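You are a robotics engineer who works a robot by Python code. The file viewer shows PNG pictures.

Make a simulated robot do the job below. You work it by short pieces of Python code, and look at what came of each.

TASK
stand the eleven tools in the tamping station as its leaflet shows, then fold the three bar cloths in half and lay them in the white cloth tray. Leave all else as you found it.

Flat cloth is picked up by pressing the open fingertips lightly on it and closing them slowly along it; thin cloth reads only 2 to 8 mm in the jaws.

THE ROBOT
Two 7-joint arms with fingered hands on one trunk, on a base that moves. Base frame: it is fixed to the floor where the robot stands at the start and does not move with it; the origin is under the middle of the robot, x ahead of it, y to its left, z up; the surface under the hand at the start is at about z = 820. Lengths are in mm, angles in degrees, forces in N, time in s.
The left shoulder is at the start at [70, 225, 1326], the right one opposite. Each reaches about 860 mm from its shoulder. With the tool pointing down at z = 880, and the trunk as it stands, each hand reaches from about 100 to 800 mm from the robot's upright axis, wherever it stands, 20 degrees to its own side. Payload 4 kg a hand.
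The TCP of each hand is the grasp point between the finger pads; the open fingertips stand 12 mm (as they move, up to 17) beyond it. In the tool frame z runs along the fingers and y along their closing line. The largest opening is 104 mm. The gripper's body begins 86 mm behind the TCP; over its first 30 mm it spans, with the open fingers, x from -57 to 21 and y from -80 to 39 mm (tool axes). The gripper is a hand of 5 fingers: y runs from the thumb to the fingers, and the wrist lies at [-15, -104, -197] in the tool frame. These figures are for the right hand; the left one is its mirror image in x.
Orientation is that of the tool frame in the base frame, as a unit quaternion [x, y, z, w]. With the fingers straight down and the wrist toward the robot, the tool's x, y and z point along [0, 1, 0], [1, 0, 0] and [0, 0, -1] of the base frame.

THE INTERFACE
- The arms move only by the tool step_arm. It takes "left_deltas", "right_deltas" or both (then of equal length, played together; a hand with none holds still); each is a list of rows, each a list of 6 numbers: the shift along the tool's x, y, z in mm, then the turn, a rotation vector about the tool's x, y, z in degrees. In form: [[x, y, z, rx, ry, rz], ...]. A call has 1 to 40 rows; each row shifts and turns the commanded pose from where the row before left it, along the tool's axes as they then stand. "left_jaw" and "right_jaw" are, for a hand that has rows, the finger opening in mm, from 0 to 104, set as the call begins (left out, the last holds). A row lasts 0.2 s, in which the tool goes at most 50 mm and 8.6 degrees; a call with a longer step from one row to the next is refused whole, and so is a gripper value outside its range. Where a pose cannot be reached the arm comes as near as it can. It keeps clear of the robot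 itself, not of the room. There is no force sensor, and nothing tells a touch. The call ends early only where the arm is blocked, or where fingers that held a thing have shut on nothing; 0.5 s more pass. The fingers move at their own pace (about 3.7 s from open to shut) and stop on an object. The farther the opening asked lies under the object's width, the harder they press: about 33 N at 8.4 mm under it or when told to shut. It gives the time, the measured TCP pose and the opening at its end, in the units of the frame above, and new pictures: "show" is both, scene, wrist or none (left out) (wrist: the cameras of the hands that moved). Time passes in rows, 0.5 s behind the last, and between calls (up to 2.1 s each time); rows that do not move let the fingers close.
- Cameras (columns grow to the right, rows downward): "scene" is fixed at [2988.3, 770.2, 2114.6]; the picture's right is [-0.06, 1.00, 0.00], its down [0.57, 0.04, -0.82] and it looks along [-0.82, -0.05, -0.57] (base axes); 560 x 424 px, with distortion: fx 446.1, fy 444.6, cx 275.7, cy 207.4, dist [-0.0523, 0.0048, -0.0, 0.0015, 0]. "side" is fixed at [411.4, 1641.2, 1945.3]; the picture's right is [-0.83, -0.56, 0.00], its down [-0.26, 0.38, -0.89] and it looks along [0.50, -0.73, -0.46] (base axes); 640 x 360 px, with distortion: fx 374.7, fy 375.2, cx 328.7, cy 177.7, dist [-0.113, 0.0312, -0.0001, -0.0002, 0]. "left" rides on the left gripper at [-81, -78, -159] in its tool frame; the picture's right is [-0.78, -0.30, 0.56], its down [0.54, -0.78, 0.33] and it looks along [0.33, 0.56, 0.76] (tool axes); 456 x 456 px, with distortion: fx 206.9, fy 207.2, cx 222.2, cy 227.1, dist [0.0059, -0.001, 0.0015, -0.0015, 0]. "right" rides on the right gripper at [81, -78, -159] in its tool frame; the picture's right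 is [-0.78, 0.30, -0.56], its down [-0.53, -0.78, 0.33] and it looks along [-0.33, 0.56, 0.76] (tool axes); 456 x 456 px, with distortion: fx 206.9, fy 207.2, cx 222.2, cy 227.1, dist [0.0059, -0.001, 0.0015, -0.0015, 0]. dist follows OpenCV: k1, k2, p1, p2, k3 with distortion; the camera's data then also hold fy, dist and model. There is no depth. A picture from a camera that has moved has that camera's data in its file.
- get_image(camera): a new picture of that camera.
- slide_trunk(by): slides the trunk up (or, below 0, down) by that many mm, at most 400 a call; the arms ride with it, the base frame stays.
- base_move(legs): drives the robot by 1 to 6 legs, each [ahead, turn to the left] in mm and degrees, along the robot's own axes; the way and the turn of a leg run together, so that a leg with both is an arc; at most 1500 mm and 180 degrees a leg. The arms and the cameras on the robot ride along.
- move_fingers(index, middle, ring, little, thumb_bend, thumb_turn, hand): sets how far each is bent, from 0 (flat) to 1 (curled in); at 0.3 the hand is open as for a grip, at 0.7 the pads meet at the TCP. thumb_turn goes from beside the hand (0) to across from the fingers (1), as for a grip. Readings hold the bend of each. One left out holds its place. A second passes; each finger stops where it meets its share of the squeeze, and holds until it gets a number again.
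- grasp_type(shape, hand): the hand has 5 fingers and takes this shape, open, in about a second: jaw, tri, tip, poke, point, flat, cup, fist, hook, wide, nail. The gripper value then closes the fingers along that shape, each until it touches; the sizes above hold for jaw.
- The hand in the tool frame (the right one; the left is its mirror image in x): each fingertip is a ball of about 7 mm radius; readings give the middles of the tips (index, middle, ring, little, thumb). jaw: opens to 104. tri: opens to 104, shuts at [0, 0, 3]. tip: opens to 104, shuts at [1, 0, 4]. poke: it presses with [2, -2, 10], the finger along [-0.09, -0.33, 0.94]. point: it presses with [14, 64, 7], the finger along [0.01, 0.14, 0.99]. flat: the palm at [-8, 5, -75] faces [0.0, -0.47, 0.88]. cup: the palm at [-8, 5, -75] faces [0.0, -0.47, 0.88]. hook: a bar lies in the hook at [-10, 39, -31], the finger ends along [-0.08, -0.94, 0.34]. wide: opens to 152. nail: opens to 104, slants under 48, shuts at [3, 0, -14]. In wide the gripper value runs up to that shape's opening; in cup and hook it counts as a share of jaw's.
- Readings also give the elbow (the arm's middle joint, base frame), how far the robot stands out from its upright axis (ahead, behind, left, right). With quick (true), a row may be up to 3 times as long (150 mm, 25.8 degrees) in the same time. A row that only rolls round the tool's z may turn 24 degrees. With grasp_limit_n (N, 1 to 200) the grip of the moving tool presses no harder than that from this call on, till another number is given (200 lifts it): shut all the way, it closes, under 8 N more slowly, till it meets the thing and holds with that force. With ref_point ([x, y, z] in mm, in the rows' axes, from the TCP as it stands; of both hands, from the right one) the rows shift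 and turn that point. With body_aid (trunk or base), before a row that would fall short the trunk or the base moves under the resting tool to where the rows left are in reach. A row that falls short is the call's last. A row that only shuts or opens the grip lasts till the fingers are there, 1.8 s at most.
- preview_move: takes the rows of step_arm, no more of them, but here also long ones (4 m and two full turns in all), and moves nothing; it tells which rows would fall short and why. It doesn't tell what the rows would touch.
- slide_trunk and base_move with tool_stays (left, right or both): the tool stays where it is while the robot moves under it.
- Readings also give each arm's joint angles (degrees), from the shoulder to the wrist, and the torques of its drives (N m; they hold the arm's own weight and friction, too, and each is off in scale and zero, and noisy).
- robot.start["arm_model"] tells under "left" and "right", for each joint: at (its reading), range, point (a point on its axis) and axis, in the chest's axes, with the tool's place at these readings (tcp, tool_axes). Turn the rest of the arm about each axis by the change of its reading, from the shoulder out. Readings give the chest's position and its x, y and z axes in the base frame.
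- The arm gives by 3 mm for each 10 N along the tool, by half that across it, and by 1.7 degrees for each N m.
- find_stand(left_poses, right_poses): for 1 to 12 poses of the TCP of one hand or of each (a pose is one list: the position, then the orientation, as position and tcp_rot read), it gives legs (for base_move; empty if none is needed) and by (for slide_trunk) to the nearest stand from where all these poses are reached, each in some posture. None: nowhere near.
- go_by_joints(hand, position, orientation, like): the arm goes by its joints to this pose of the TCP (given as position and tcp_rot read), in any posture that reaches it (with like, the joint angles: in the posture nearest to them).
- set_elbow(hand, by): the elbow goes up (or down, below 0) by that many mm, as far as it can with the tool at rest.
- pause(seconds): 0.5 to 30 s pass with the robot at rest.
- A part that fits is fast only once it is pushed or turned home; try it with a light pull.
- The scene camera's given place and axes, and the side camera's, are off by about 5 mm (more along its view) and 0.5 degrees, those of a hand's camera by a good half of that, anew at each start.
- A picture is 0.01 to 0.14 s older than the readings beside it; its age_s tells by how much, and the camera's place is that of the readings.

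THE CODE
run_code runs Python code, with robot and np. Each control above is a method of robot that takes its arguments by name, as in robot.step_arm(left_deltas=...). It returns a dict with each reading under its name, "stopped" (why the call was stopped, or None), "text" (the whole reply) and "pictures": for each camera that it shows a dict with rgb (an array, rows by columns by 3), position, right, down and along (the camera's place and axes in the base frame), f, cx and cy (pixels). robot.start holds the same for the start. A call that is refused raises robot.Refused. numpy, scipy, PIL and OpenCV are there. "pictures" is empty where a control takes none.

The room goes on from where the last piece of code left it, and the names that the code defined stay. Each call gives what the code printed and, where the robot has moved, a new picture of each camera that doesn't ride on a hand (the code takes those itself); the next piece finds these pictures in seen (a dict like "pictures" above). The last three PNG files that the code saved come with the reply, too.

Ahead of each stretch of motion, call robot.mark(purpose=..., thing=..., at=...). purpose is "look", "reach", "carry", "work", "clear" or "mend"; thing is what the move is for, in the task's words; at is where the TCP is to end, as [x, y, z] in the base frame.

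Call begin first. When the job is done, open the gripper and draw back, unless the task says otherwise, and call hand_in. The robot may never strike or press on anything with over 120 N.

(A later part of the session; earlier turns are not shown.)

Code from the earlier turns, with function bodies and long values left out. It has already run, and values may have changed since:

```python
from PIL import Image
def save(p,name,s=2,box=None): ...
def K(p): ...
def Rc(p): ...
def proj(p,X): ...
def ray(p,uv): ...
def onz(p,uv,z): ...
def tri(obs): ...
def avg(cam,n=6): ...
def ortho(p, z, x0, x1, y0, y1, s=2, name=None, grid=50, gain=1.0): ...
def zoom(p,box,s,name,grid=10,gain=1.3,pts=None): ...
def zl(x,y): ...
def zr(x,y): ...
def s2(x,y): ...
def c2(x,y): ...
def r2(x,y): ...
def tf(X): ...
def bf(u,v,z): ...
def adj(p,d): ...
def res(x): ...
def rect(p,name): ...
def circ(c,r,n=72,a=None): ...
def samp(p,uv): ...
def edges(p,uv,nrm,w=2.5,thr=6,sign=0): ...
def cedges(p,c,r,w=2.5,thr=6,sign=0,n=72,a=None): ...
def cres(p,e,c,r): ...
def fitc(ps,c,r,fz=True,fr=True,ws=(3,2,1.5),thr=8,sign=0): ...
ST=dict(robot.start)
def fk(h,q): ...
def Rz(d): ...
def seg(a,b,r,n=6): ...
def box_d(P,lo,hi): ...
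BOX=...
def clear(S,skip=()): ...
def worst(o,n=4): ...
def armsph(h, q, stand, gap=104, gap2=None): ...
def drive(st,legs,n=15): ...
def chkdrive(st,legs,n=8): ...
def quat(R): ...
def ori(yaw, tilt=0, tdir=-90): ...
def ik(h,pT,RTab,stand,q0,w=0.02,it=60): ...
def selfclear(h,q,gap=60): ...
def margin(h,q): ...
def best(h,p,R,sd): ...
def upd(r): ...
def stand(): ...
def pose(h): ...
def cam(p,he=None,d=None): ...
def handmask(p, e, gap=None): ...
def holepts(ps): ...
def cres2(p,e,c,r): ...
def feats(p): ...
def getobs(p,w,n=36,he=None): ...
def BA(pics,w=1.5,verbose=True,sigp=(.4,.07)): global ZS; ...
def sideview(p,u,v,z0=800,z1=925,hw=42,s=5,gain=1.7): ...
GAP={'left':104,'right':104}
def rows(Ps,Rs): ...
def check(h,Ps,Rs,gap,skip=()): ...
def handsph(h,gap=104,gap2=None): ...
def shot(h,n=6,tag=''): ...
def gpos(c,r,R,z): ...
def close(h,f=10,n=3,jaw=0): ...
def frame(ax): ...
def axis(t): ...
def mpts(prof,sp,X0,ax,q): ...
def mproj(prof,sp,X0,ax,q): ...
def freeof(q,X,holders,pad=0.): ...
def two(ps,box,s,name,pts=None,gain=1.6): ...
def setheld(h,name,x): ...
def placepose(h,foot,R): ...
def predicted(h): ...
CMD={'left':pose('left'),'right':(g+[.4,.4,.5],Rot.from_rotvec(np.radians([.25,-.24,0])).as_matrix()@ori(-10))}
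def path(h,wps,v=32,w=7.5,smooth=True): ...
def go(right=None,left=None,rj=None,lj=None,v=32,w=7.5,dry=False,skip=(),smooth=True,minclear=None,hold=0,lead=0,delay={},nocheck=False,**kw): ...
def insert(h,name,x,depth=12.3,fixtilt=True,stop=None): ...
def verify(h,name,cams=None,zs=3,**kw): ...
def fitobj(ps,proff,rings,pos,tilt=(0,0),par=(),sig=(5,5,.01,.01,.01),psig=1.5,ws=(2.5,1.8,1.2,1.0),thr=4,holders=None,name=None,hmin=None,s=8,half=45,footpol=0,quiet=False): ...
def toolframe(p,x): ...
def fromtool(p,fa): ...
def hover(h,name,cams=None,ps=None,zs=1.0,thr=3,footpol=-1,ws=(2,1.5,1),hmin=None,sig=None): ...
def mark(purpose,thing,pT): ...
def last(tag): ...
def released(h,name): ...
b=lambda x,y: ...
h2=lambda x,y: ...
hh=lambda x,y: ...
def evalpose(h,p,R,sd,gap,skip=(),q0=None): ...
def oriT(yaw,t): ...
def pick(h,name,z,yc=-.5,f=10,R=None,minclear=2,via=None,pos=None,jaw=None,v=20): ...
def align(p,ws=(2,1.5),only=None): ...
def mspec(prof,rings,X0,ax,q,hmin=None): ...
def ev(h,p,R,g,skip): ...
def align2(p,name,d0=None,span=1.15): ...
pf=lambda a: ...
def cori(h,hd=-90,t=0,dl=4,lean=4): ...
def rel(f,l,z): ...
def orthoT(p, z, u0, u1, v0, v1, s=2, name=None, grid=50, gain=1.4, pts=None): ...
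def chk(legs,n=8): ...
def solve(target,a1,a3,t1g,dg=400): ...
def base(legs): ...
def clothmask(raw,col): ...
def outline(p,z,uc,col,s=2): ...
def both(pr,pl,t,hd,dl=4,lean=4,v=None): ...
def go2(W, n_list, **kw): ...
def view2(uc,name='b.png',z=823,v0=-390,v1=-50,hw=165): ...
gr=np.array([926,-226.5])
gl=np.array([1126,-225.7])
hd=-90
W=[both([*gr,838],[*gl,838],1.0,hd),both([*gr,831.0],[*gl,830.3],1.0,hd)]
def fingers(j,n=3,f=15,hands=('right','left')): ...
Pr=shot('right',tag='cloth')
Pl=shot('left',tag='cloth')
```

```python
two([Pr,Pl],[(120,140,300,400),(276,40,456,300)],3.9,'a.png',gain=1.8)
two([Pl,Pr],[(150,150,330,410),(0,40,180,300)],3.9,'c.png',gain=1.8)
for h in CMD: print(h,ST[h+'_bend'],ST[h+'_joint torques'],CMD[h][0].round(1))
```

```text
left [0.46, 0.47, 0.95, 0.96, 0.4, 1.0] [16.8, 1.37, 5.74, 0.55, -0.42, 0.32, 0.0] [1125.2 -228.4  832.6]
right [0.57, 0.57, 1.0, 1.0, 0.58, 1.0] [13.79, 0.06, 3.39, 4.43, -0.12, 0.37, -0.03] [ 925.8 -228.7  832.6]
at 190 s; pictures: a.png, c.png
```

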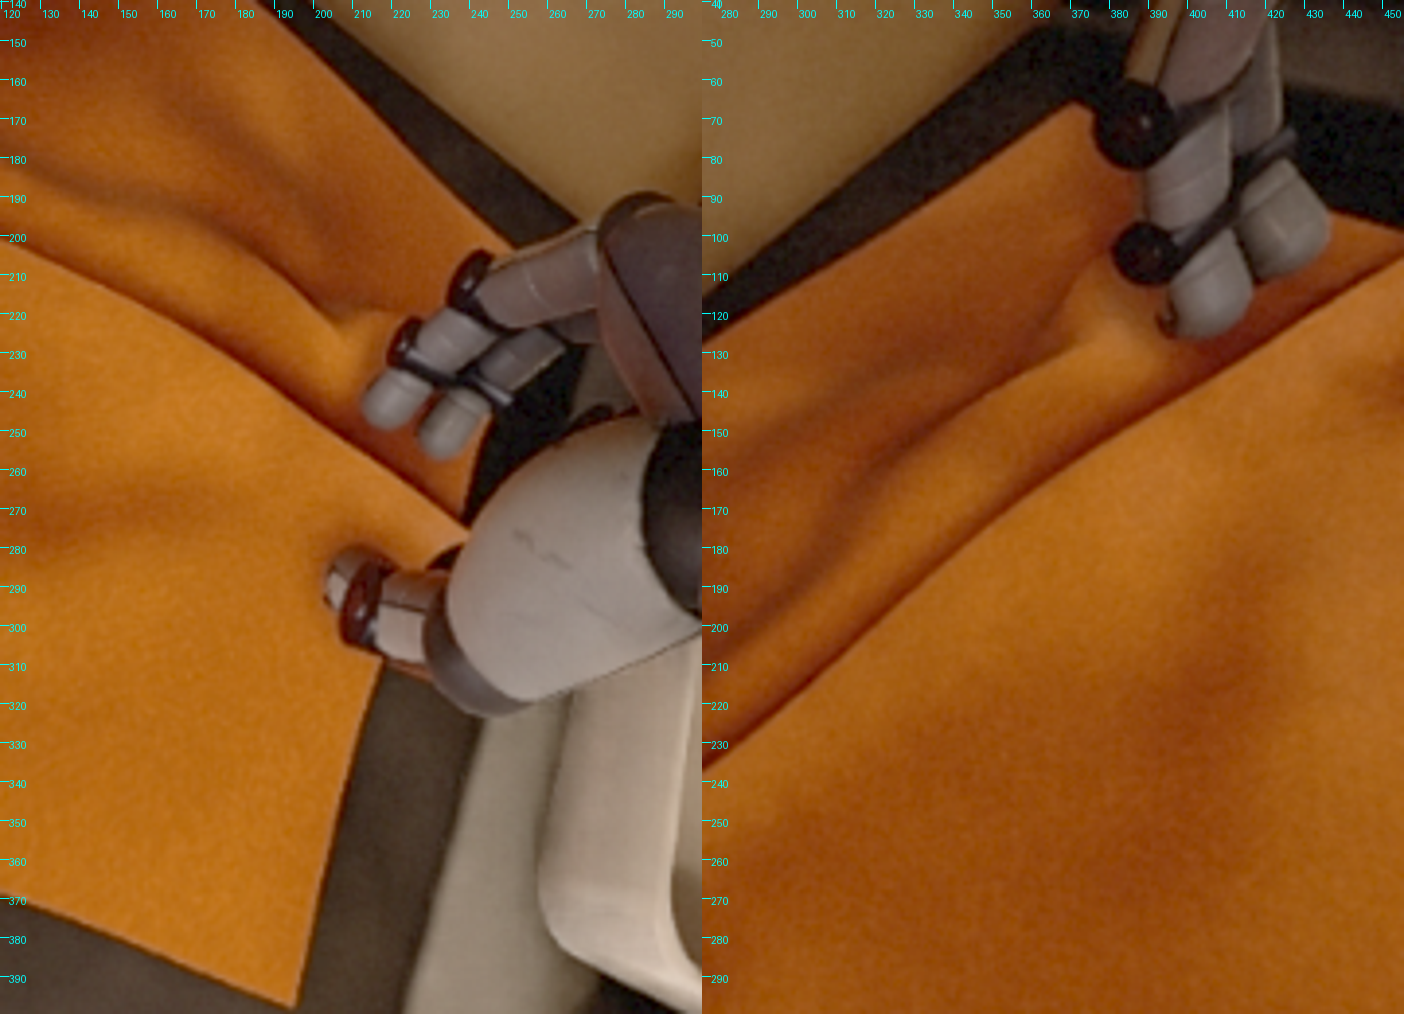

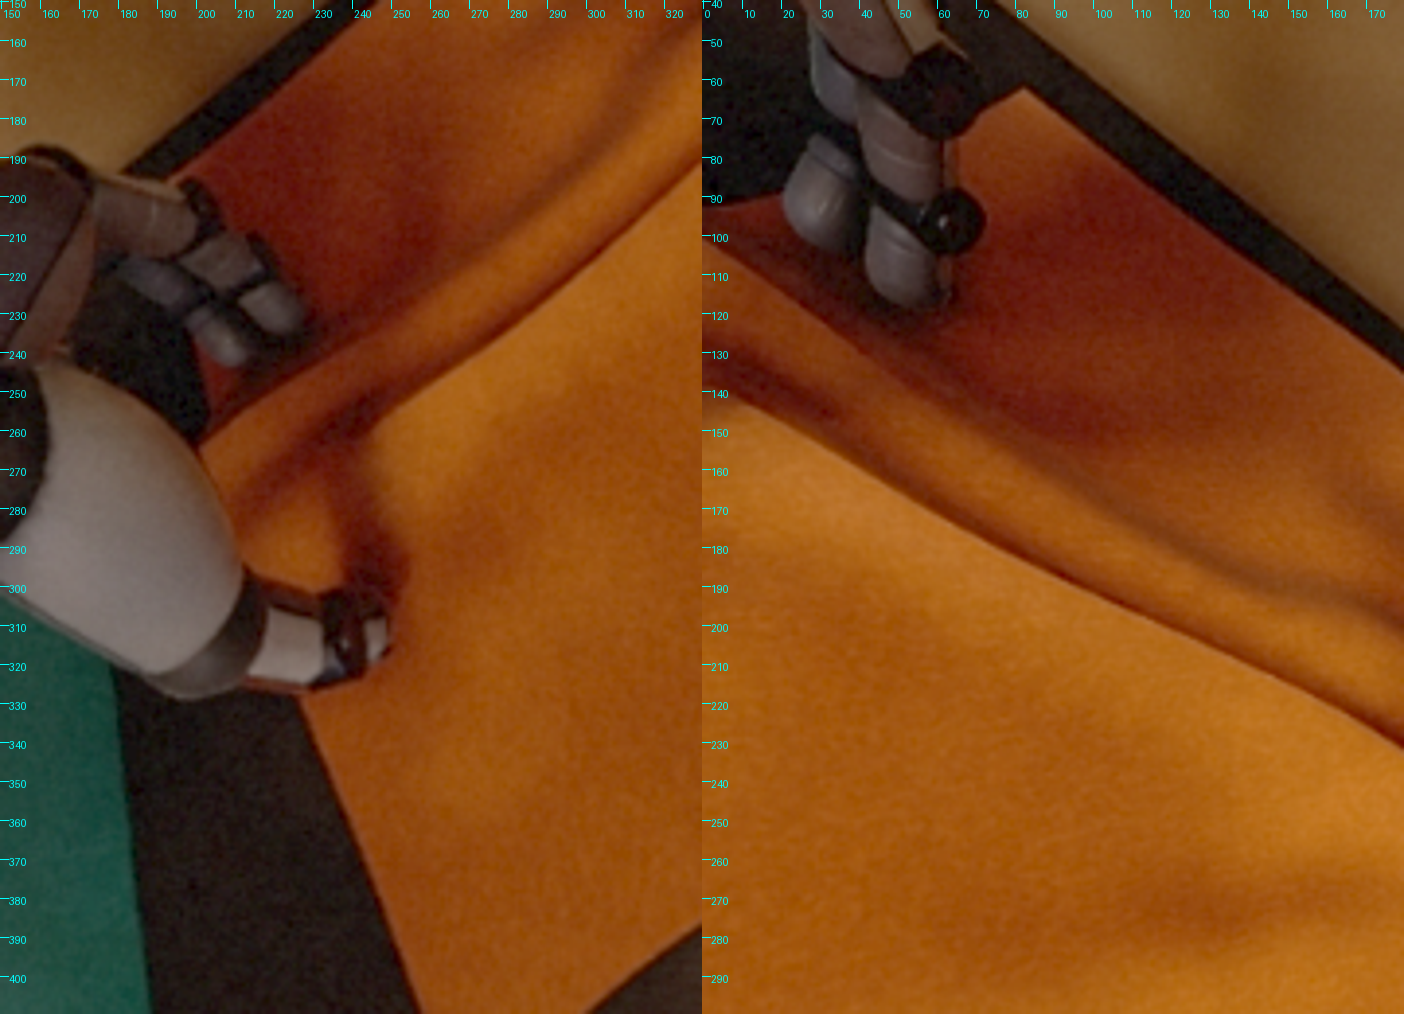

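```python
pr,pl=CMD['right'][0],CMD['left'][0]
a=(pr+[0,0,.6],cori('right',hd,-1.2,4,2.5)); b=(pl+[0,0,1.0],cori('left',hd,-.3,4,2.5))
mark('work','orange bar cloth',a[0])
go2([(a,b)],[2],skip=('bench',),smooth=False,grasp_limit_n=6,lj=48,rj=22,hold=6)
for h in CMD: print(h,np.array(ST[h+'_fingertips'])[[0,1,4]].tolist(),ST[h+'_joint torques'])
Pr=shot('right',tag='cloth');Pl=shot('left',tag='cloth'); view2(1035)
two([Pr,Pl],[(120,140,300,400),(150,140,330,400)],3.9,'a.png',gain=1.8)
```

```text
right rows 2 margin 29 ikerr 0.0 q [44.0, 12.0, -55.0, 54.0, 23.0, -48.0, 37.0] [('trayFar', 21, 0), ('table', 34, 0), ('trayF', 54, 0), ('post2', 71, 2), ('trayB', 72, 2)]
left rows 2 margin 32 ikerr 0.0 q [63.0, 19.0, -98.0, 58.0, 38.0, -38.0, 67.0] [('wall', 77, 2), ('trayF', 219, 2), ('trayFar', 219, 2), ('brk2', 220, 2), ('table', 224, 2)]
STOPPED: stopped in row 6 (right hand): the held thing left the tool; the commanded pose is now the measured one
right at [ 925.9 -228.   832.8] err [ 0.2  0.7 -0.4] rot err [-0.13 -0.13  0.33] gap 20.8 q [44.0, 12.0, -54.0, 54.0, 23.0, -47.0, 36.0] chest z 1326.6
CMD reset
left at [1124.9 -228.6  834. ] err [-0.3 -0.2  0.4] rot err [-0.05  0.28 -0.12] gap 47.5 q [63.0, 19.0, -98.0, 58.0, 38.0, -38.0, 67.0] chest z 1326.6
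CMD reset
{'stopped in row 6 (right hand)': 'the held thing left the tool; the commanded pose is now the measured one'}
left [[-8.3, 31.0, 3.3], [8.5, 31.0, 4.1], [-0.1, -32.2, 3.1]] [17.58, 1.3, 5.59, 0.28, -0.38, 0.29, -0.01]
right [[9.3, 18.1, 3.7], [-8.7, 17.1, 3.6], [0.1, -18.9, 3.6]] [14.51, 0.04, 3.61, 4.53, -0.24, 0.44, 0.02]
at 192 s; pictures: scene, side, b.png, a.png
```

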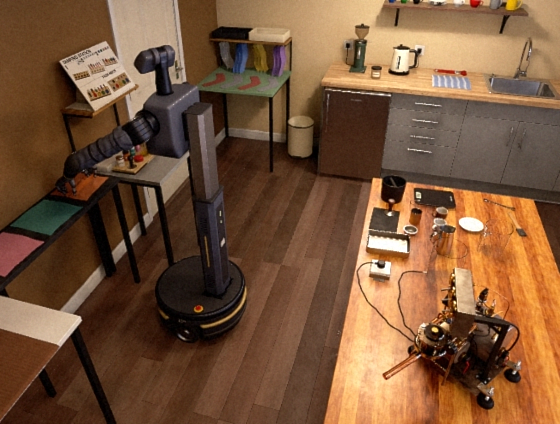

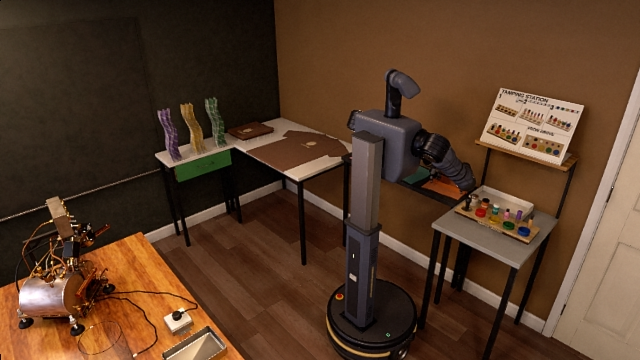

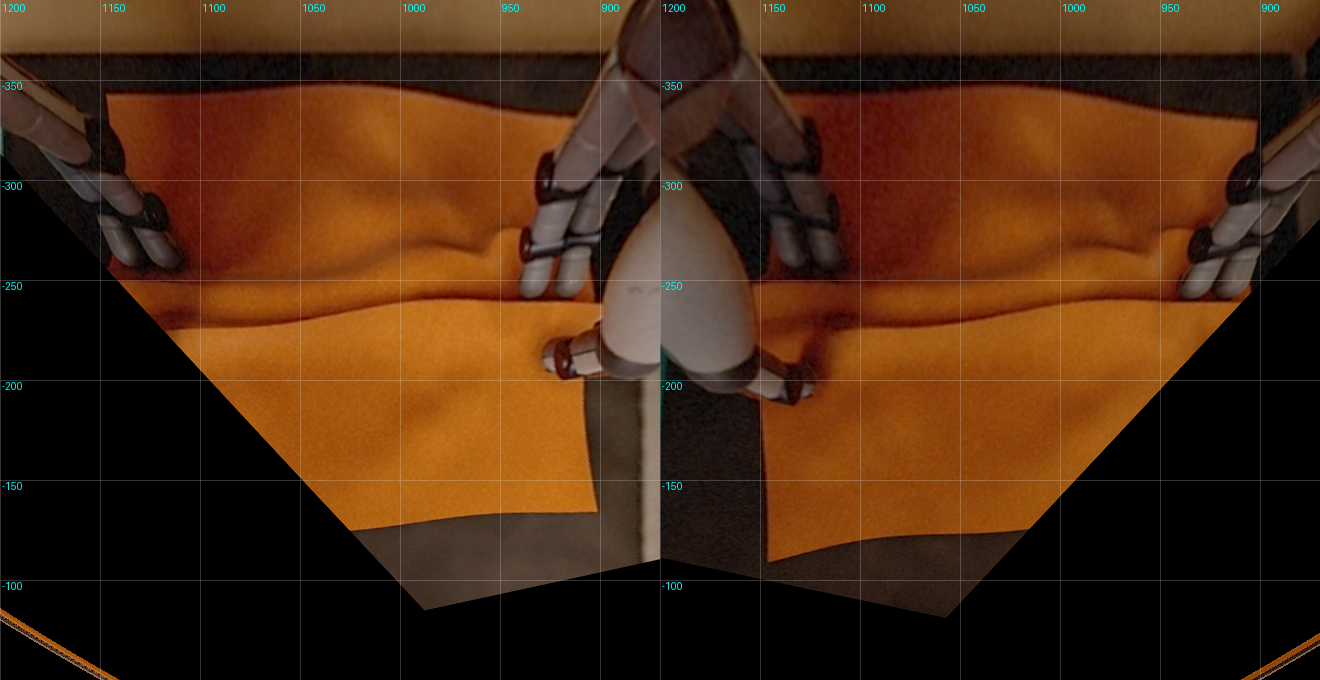

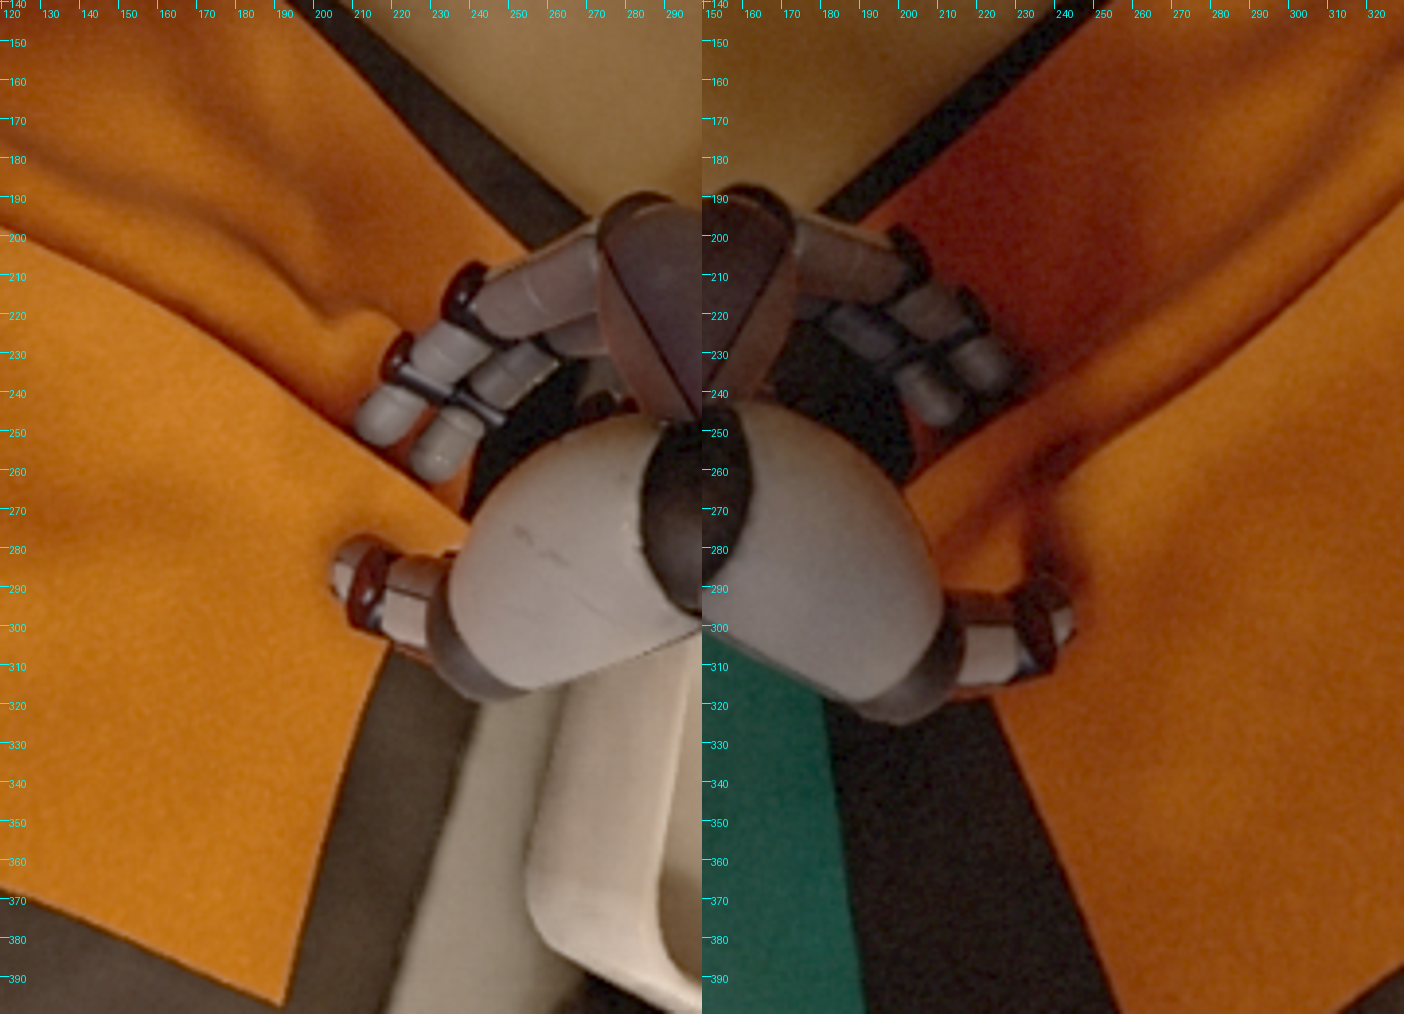

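```python
pr,pl=CMD['right'][0],CMD['left'][0]
a=(np.array([pr[0],pr[1]-1,829.3]),cori('right',hd,-.8,4,2)); b=(np.array([pl[0],pl[1],829.0]),cori('left',hd,0,4,2))
mark('work','orange bar cloth',a[0])
go2([(a,b)],[3],skip=('bench',),smooth=False)
for h in CMD: print(h,np.array(ST[h+'_fingertips'])[[0,1,4]].tolist(),ST[h+'_joint torques'])
fingers(24,1,f=12,hands=('left',))
for h in CMD: print(h,np.array(ST[h+'_fingertips'])[[0,1,4]].tolist(),ST[h+'_joint torques'])
Pr=shot('right',tag='cloth');Pl=shot('left',tag='cloth'); view2(1035)
two([Pr,Pl],[(120,140,300,400),(150,140,330,400)],3.9,'a.png',gain=1.8)
```

```text
right rows 3 margin 29 ikerr 0.0 q [44.0, 11.0, -55.0, 53.0, 22.0, -47.0, 37.0] [('trayFar', 22, 3), ('table', 33, 3), ('trayF', 58, 3), ('trayB', 71, 3), ('white', 78, 3)]
left rows 3 margin 31 ikerr 0.0 q [62.0, 18.0, -98.0, 57.0, 37.0, -38.0, 68.0] [('wall', 80, 0), ('trayF', 214, 3), ('trayFar', 214, 3), ('table', 219, 3), ('brk2', 220, 0)]
right at [ 925.9 -228.8  832.5] err [-0.   0.3  3.2] rot err [-0.02 -0.2   0.2 ] gap 22.1 q [44.0, 11.0, -55.0, 53.0, 22.0, -47.0, 36.0] chest z 1326.7
left at [1124.9 -228.9  832.2] err [-0.  -0.3  3.2] rot err [-0.39  0.16 -0.11] gap 47.9 q [62.0, 19.0, -98.0, 57.0, 37.0, -38.0, 68.0] chest z 1326.7
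left [[-8.3, 31.0, 3.3], [8.5, 31.0, 4.1], [-0.1, -32.2, 3.1]] [14.66, 0.71, 4.23, 0.24, -0.16, -0.08, -0.01]
right [[9.3, 18.1, 3.7], [-8.7, 17.1, 3.6], [0.1, -19.0, 3.1]] [13.7, -0.92, 3.04, 3.86, -0.18, 0.47, 0.06]
left gap 29.4 [[-6.8, 18.4, 1.9], [8.6, 17.9, 0.5], [-0.6, -8.8, -1.0]] [1125.  -228.5  830.4] t 193.6
left [[-6.8, 18.4, 1.9], [8.6, 17.9, 0.5], [-0.6, -8.8, -1.0]] [15.79, 0.54, 4.89, 0.2, -0.21, 0.14, -0.02]
right [[9.3, 18.1, 3.7], [-9.1, 16.5, 4.4], [0.1, -19.0, 3.1]] [13.4, -0.11, 3.14, 3.66, -0.32, 0.54, 0.08]
at 194 s; pictures: scene, side, b.png, a.png
```

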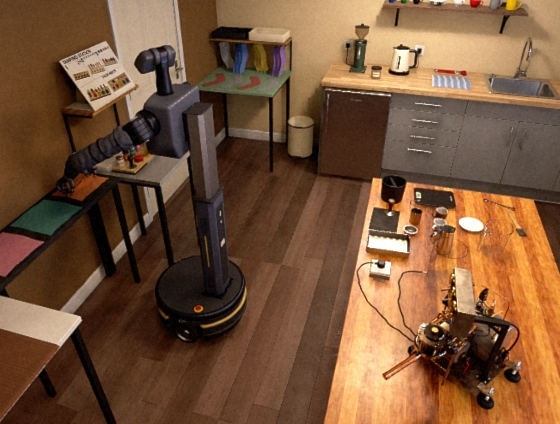

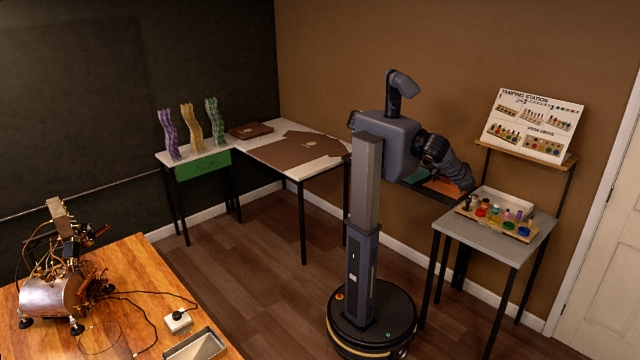

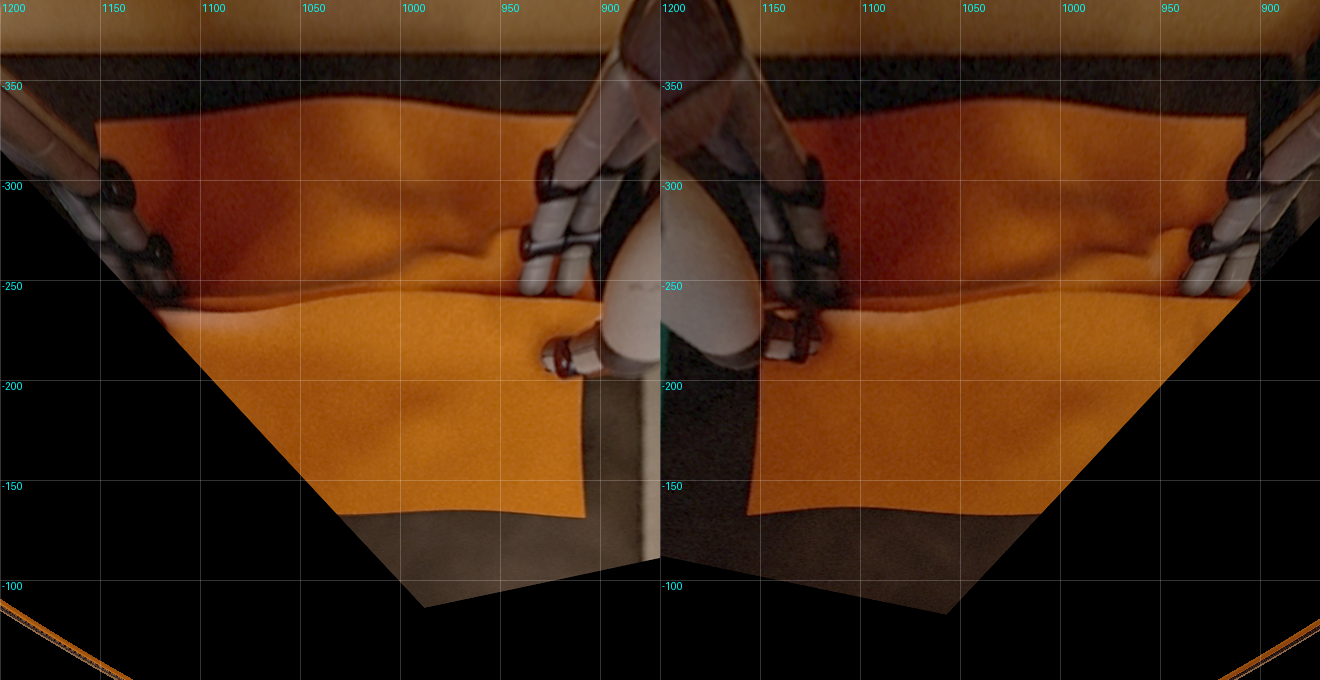

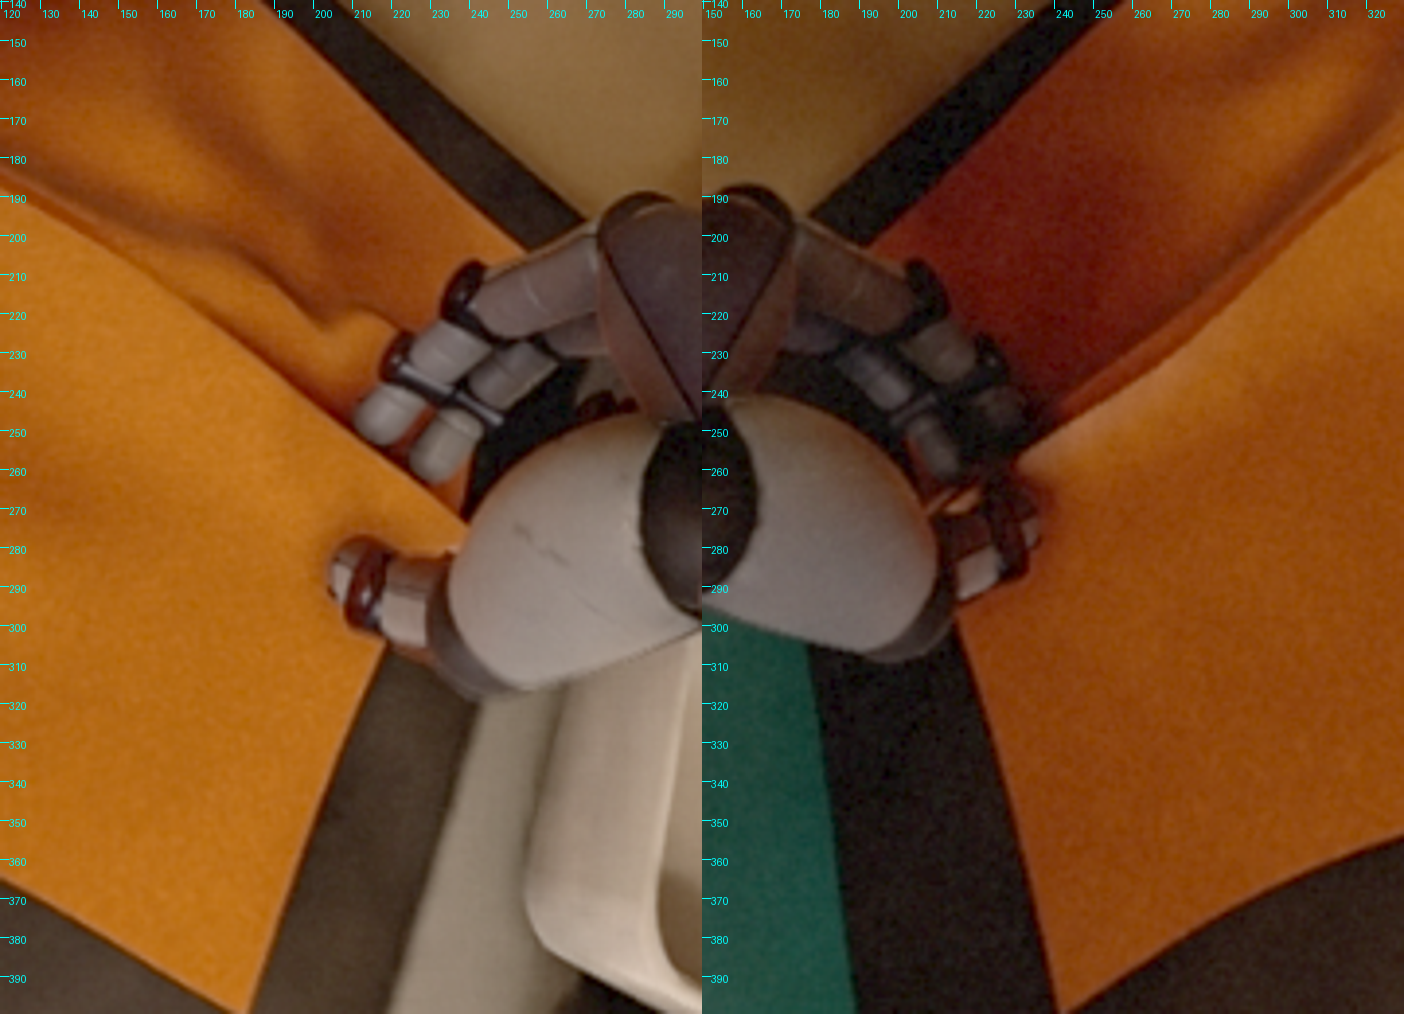

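```python
import inspect
print(BOX)
Pr=shot('right',tag='o'); Pl=shot('left',tag='o')
two([Pr,Pl],(100,150,400,450),2.5,'a.png')
view2(1026)
```

```text
{'shelf': ((398, -375, 1177), (880, -162, 1200)), 'brk1': ((398, -370, 1160), (416, -185, 1178)), 'brk2': ((860, -370, 1160), (878, -185, 1178)), 'leaf': ((425, -375, 1200), (855, -240, 1465)), 'leaf2': ((425, -375, 1200), (855, -180, 1290)), 'post1': ((398, -372, 820), (416, -355, 1175)), 'post2': ((860, -372, 820), (878, -355, 1175)), 'wall': ((-1000, -500, 0), (3000, -370, 2500)), 'table': ((398, -369, 795), (878, 178, 821)), 'bench': ((885, -365, 795), (1800, -72, 820)), 'leg1': ((410, 125, 0), (445, 162, 800)), 'leg2': ((838, 125, 0), (873, 162, 800)), 'station': ((427, -146, 820), (846, 5, 848)), 'trayF': ((537, -170, 820), (853, -164, 862)), 'trayB': ((537, -344, 820), (853, -338, 862)), 'trayN': ((536, -344, 820), (542, -164, 862)), 'trayFar': ((847, -344, 820), (853, -164, 862)), 'desk': ((1820, -370, 0), (2500, 330, 800))}
at 194 s; pictures: a.png, b.png
```

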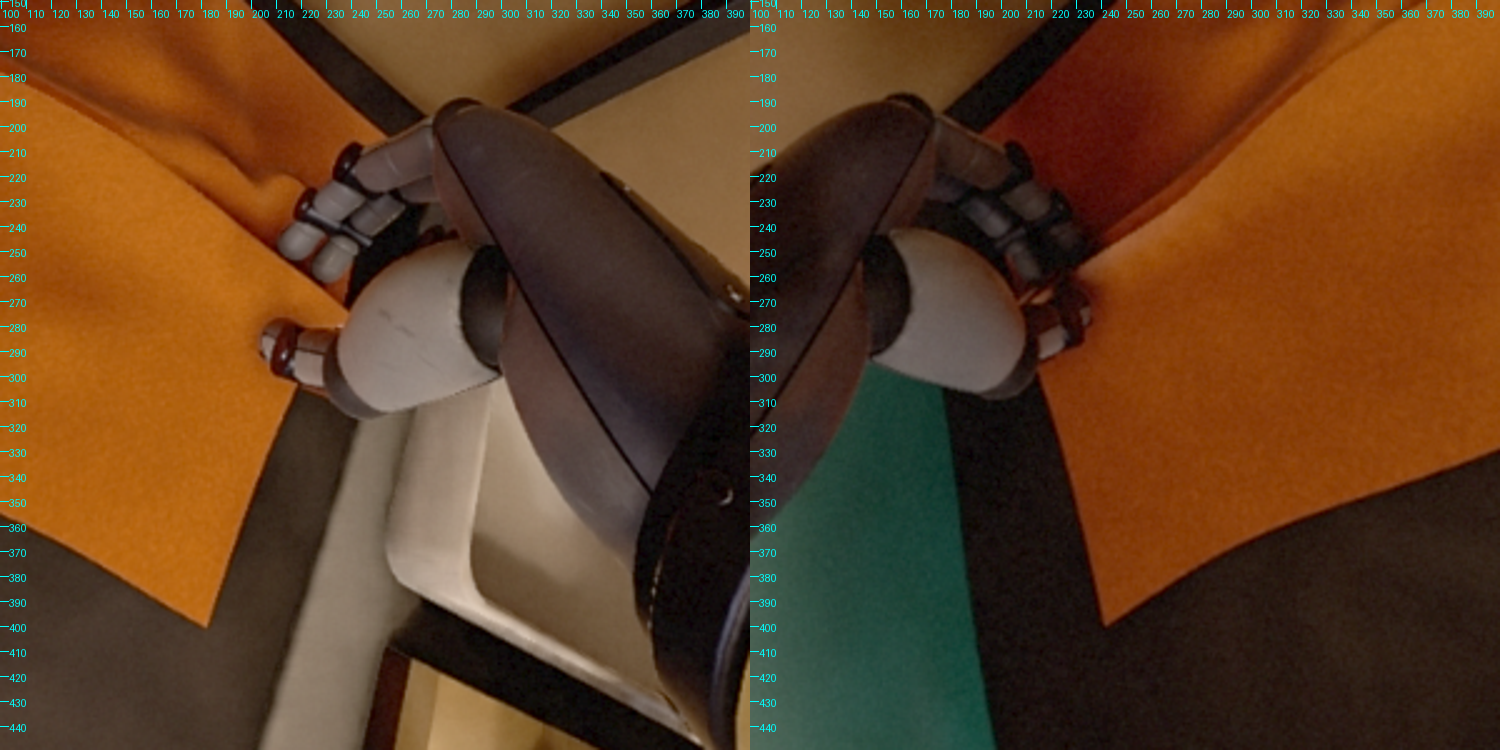

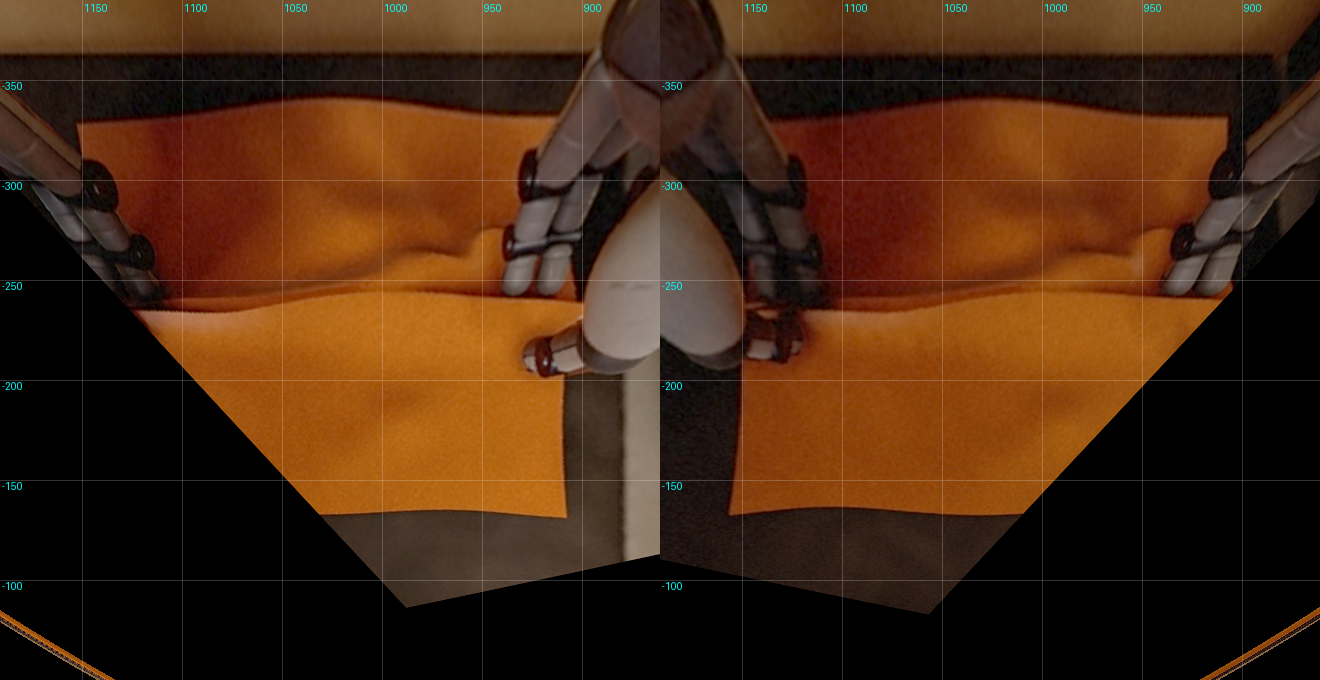

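```python
mark('reach','orange bar cloth',[926,-229,831])
fingers(0,4,15)
Pr=shot('right',tag='o'); Pl=shot('left',tag='o')
two([Pr,Pl],(130,170,330,370),3.5,'a.png')
view2(1026)
```

```text
right gap 2.3 [[9.1, 3.3, 4.0], [-8.6, 10.2, 2.4], [-0.3, -7.8, 1.5]] [ 926.5 -229.5  832.4] t 196.8
left gap 7.3 [[-8.2, 9.4, 3.6], [9.2, 8.5, 2.7], [-1.1, -6.3, 0.9]] [1124.7 -229.7  831.7] t 196.8
at 197 s; pictures: scene, side, a.png, b.png
```

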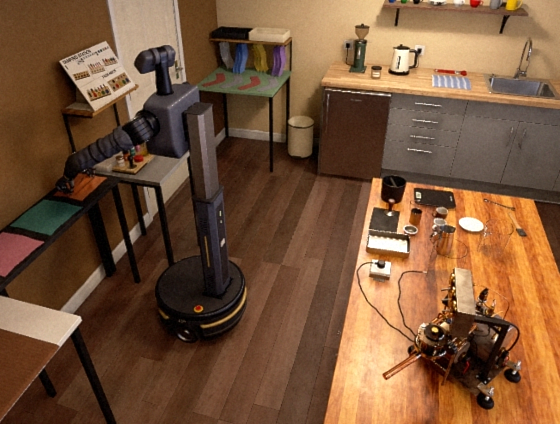

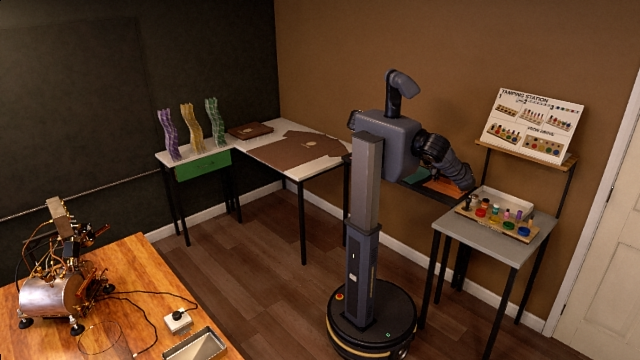

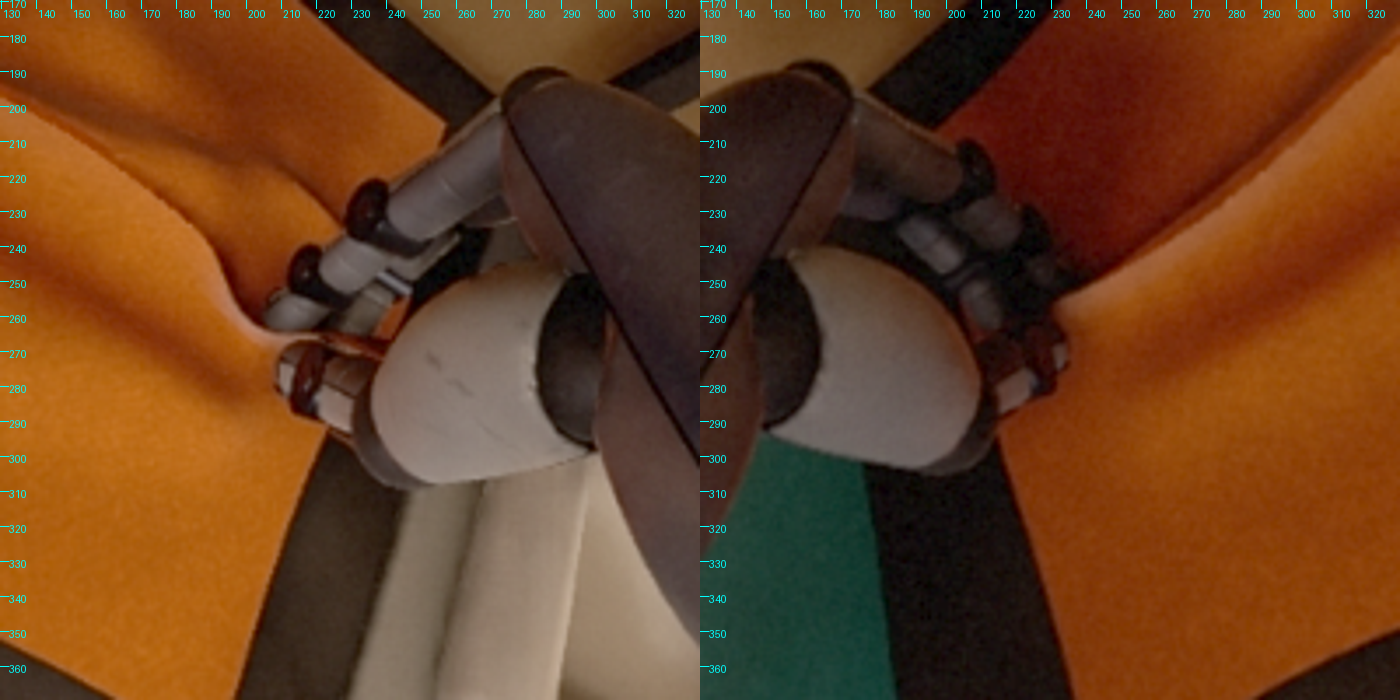

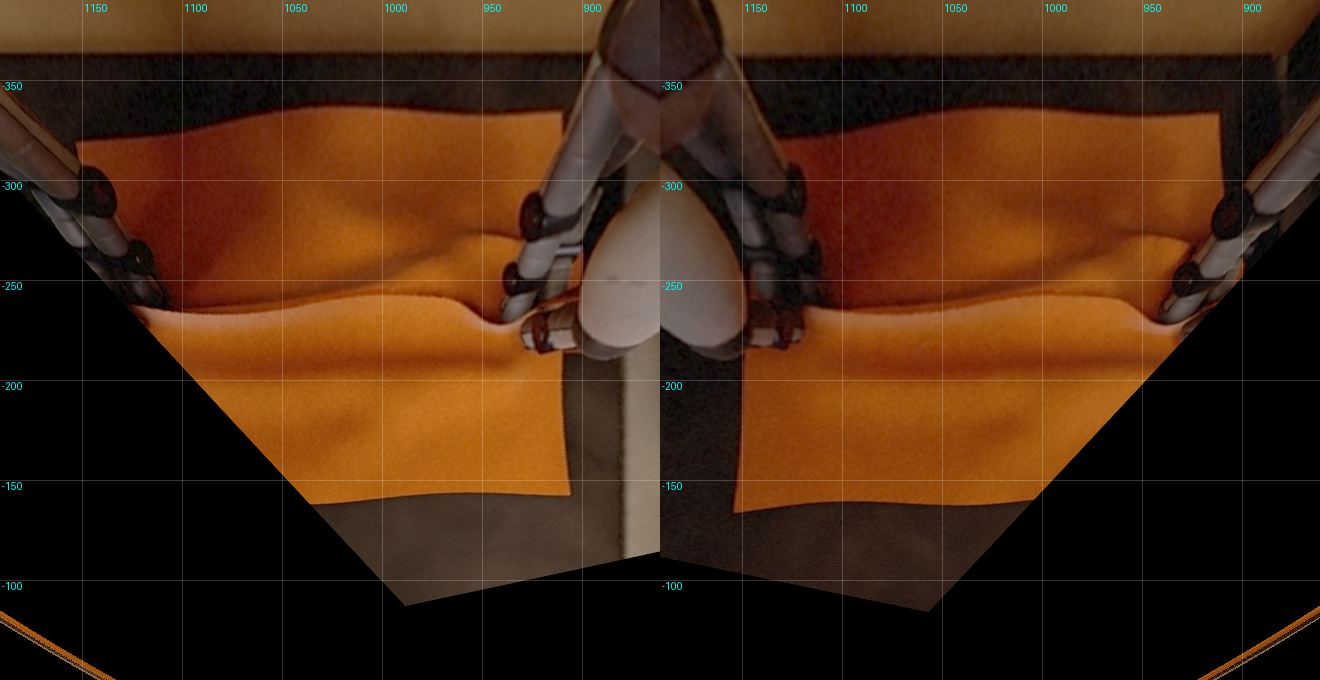

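```python
mark('work','orange bar cloth',[927,-222,985])
W=[both((926.5,-229,850),(1124.5,-229,850),0,-90,4,2),both((926.5,-226,915),(1124.5,-226,915),3,-90,4,2),both((926.5,-215,985),(1124.5,-215,985),12,-90,4,2)]
r=go2(W,[3,4,4],skip=('bench',),minclear=5)
Pr=shot('right',tag='o'); Pl=shot('left',tag='o')
two([Pr,Pl],(0,100,456,456),1.7,'a.png')
for h in('right','left'): print(np.array(ST[h+'_fingertips'])[[0,1,4]].tolist())
```

```text
right rows 13 margin 29 ikerr 0.1 q [44.0, 23.0, -52.0, 89.0, 14.0, -64.0, 46.0] [('trayFar', 22, 0), ('table', 32, 0), ('shelf', 36, 13), ('brk2', 38, 13), ('trayF', 59, 0)]
left rows 13 margin 31 ikerr 0.0 q [72.0, 32.0, -94.0, 91.0, 24.0, -56.0, 80.0] [('wall', 89, 3), ('shelf', 166, 13), ('brk2', 172, 11), ('leaf2', 202, 13), ('trayF', 214, 0)]
right at [ 926.2 -214.7  985.1] err [-0.3  0.3  0.1] rot err [ 0.23 -0.06 -0.05] gap 1.3 q [43.0, 23.0, -52.0, 89.0, 14.0, -64.0, 46.0] chest z 1326.8
left at [1124.9 -215.5  984.9] err [ 0.4 -0.5 -0.1] rot err [ 0.24 -0.21  0.03] gap 7.3 q [72.0, 32.0, -94.0, 91.0, 25.0, -56.0, 80.0] chest z 1326.8
[[10.4, 3.0, 3.5], [-8.6, 10.2, 2.4], [-0.3, -7.8, 1.5]]
[[-8.2, 9.4, 3.6], [9.2, 8.5, 2.7], [-1.3, -5.3, 1.3]]
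at 201 s; pictures: scene, side, a.png
```

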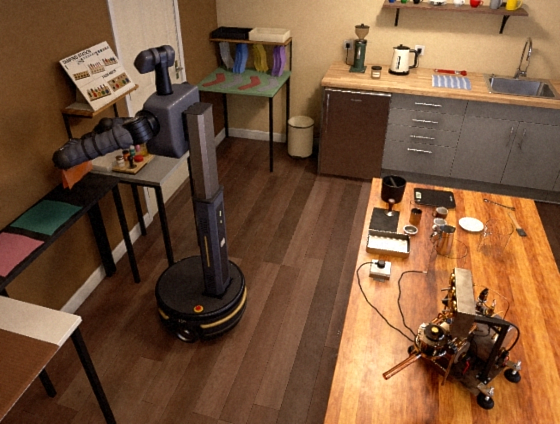

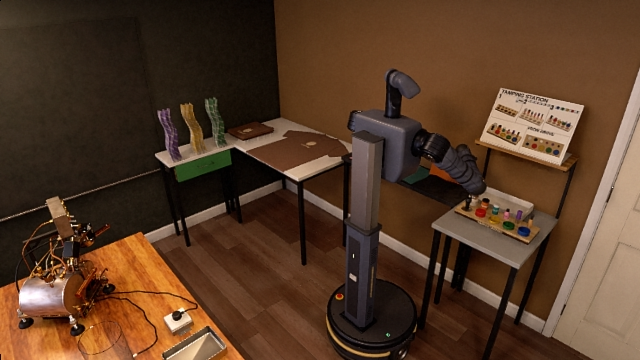

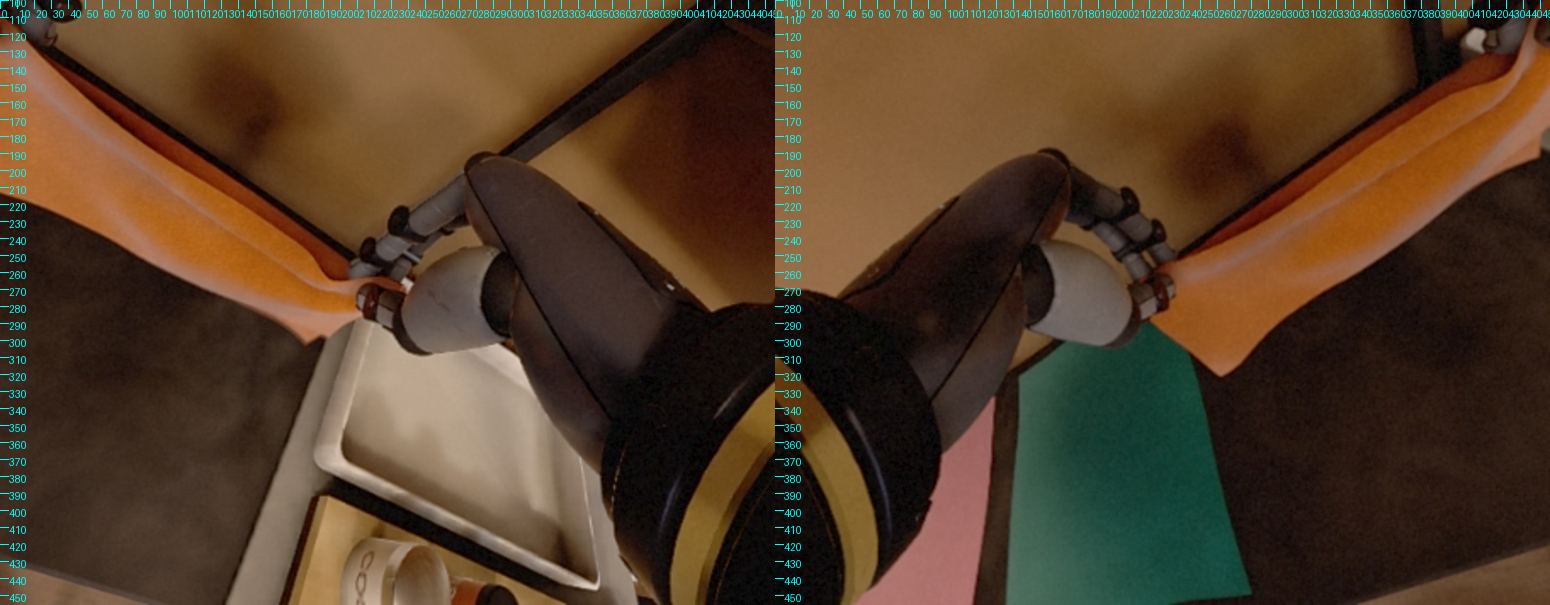

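```python
two([Pr,Pl],(0,0,456,456),1.7,'a.png',gain=1.8)
Sc=avg('scene',10); Sd=avg('side',10)
zoom(Sc,(40,130,130,220),9,'b.png',gain=1.6)
two([Pr,Pl],[(140,230,260,330),(200,230,320,330)],6,'c.png',gain=1.8)
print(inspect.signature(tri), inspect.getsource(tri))
```

```text
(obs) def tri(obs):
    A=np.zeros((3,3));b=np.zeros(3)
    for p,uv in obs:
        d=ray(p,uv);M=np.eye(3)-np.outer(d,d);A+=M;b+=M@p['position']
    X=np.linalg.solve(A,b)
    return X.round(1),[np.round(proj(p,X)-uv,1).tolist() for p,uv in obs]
at 202 s; pictures: a.png, b.png, c.png
```

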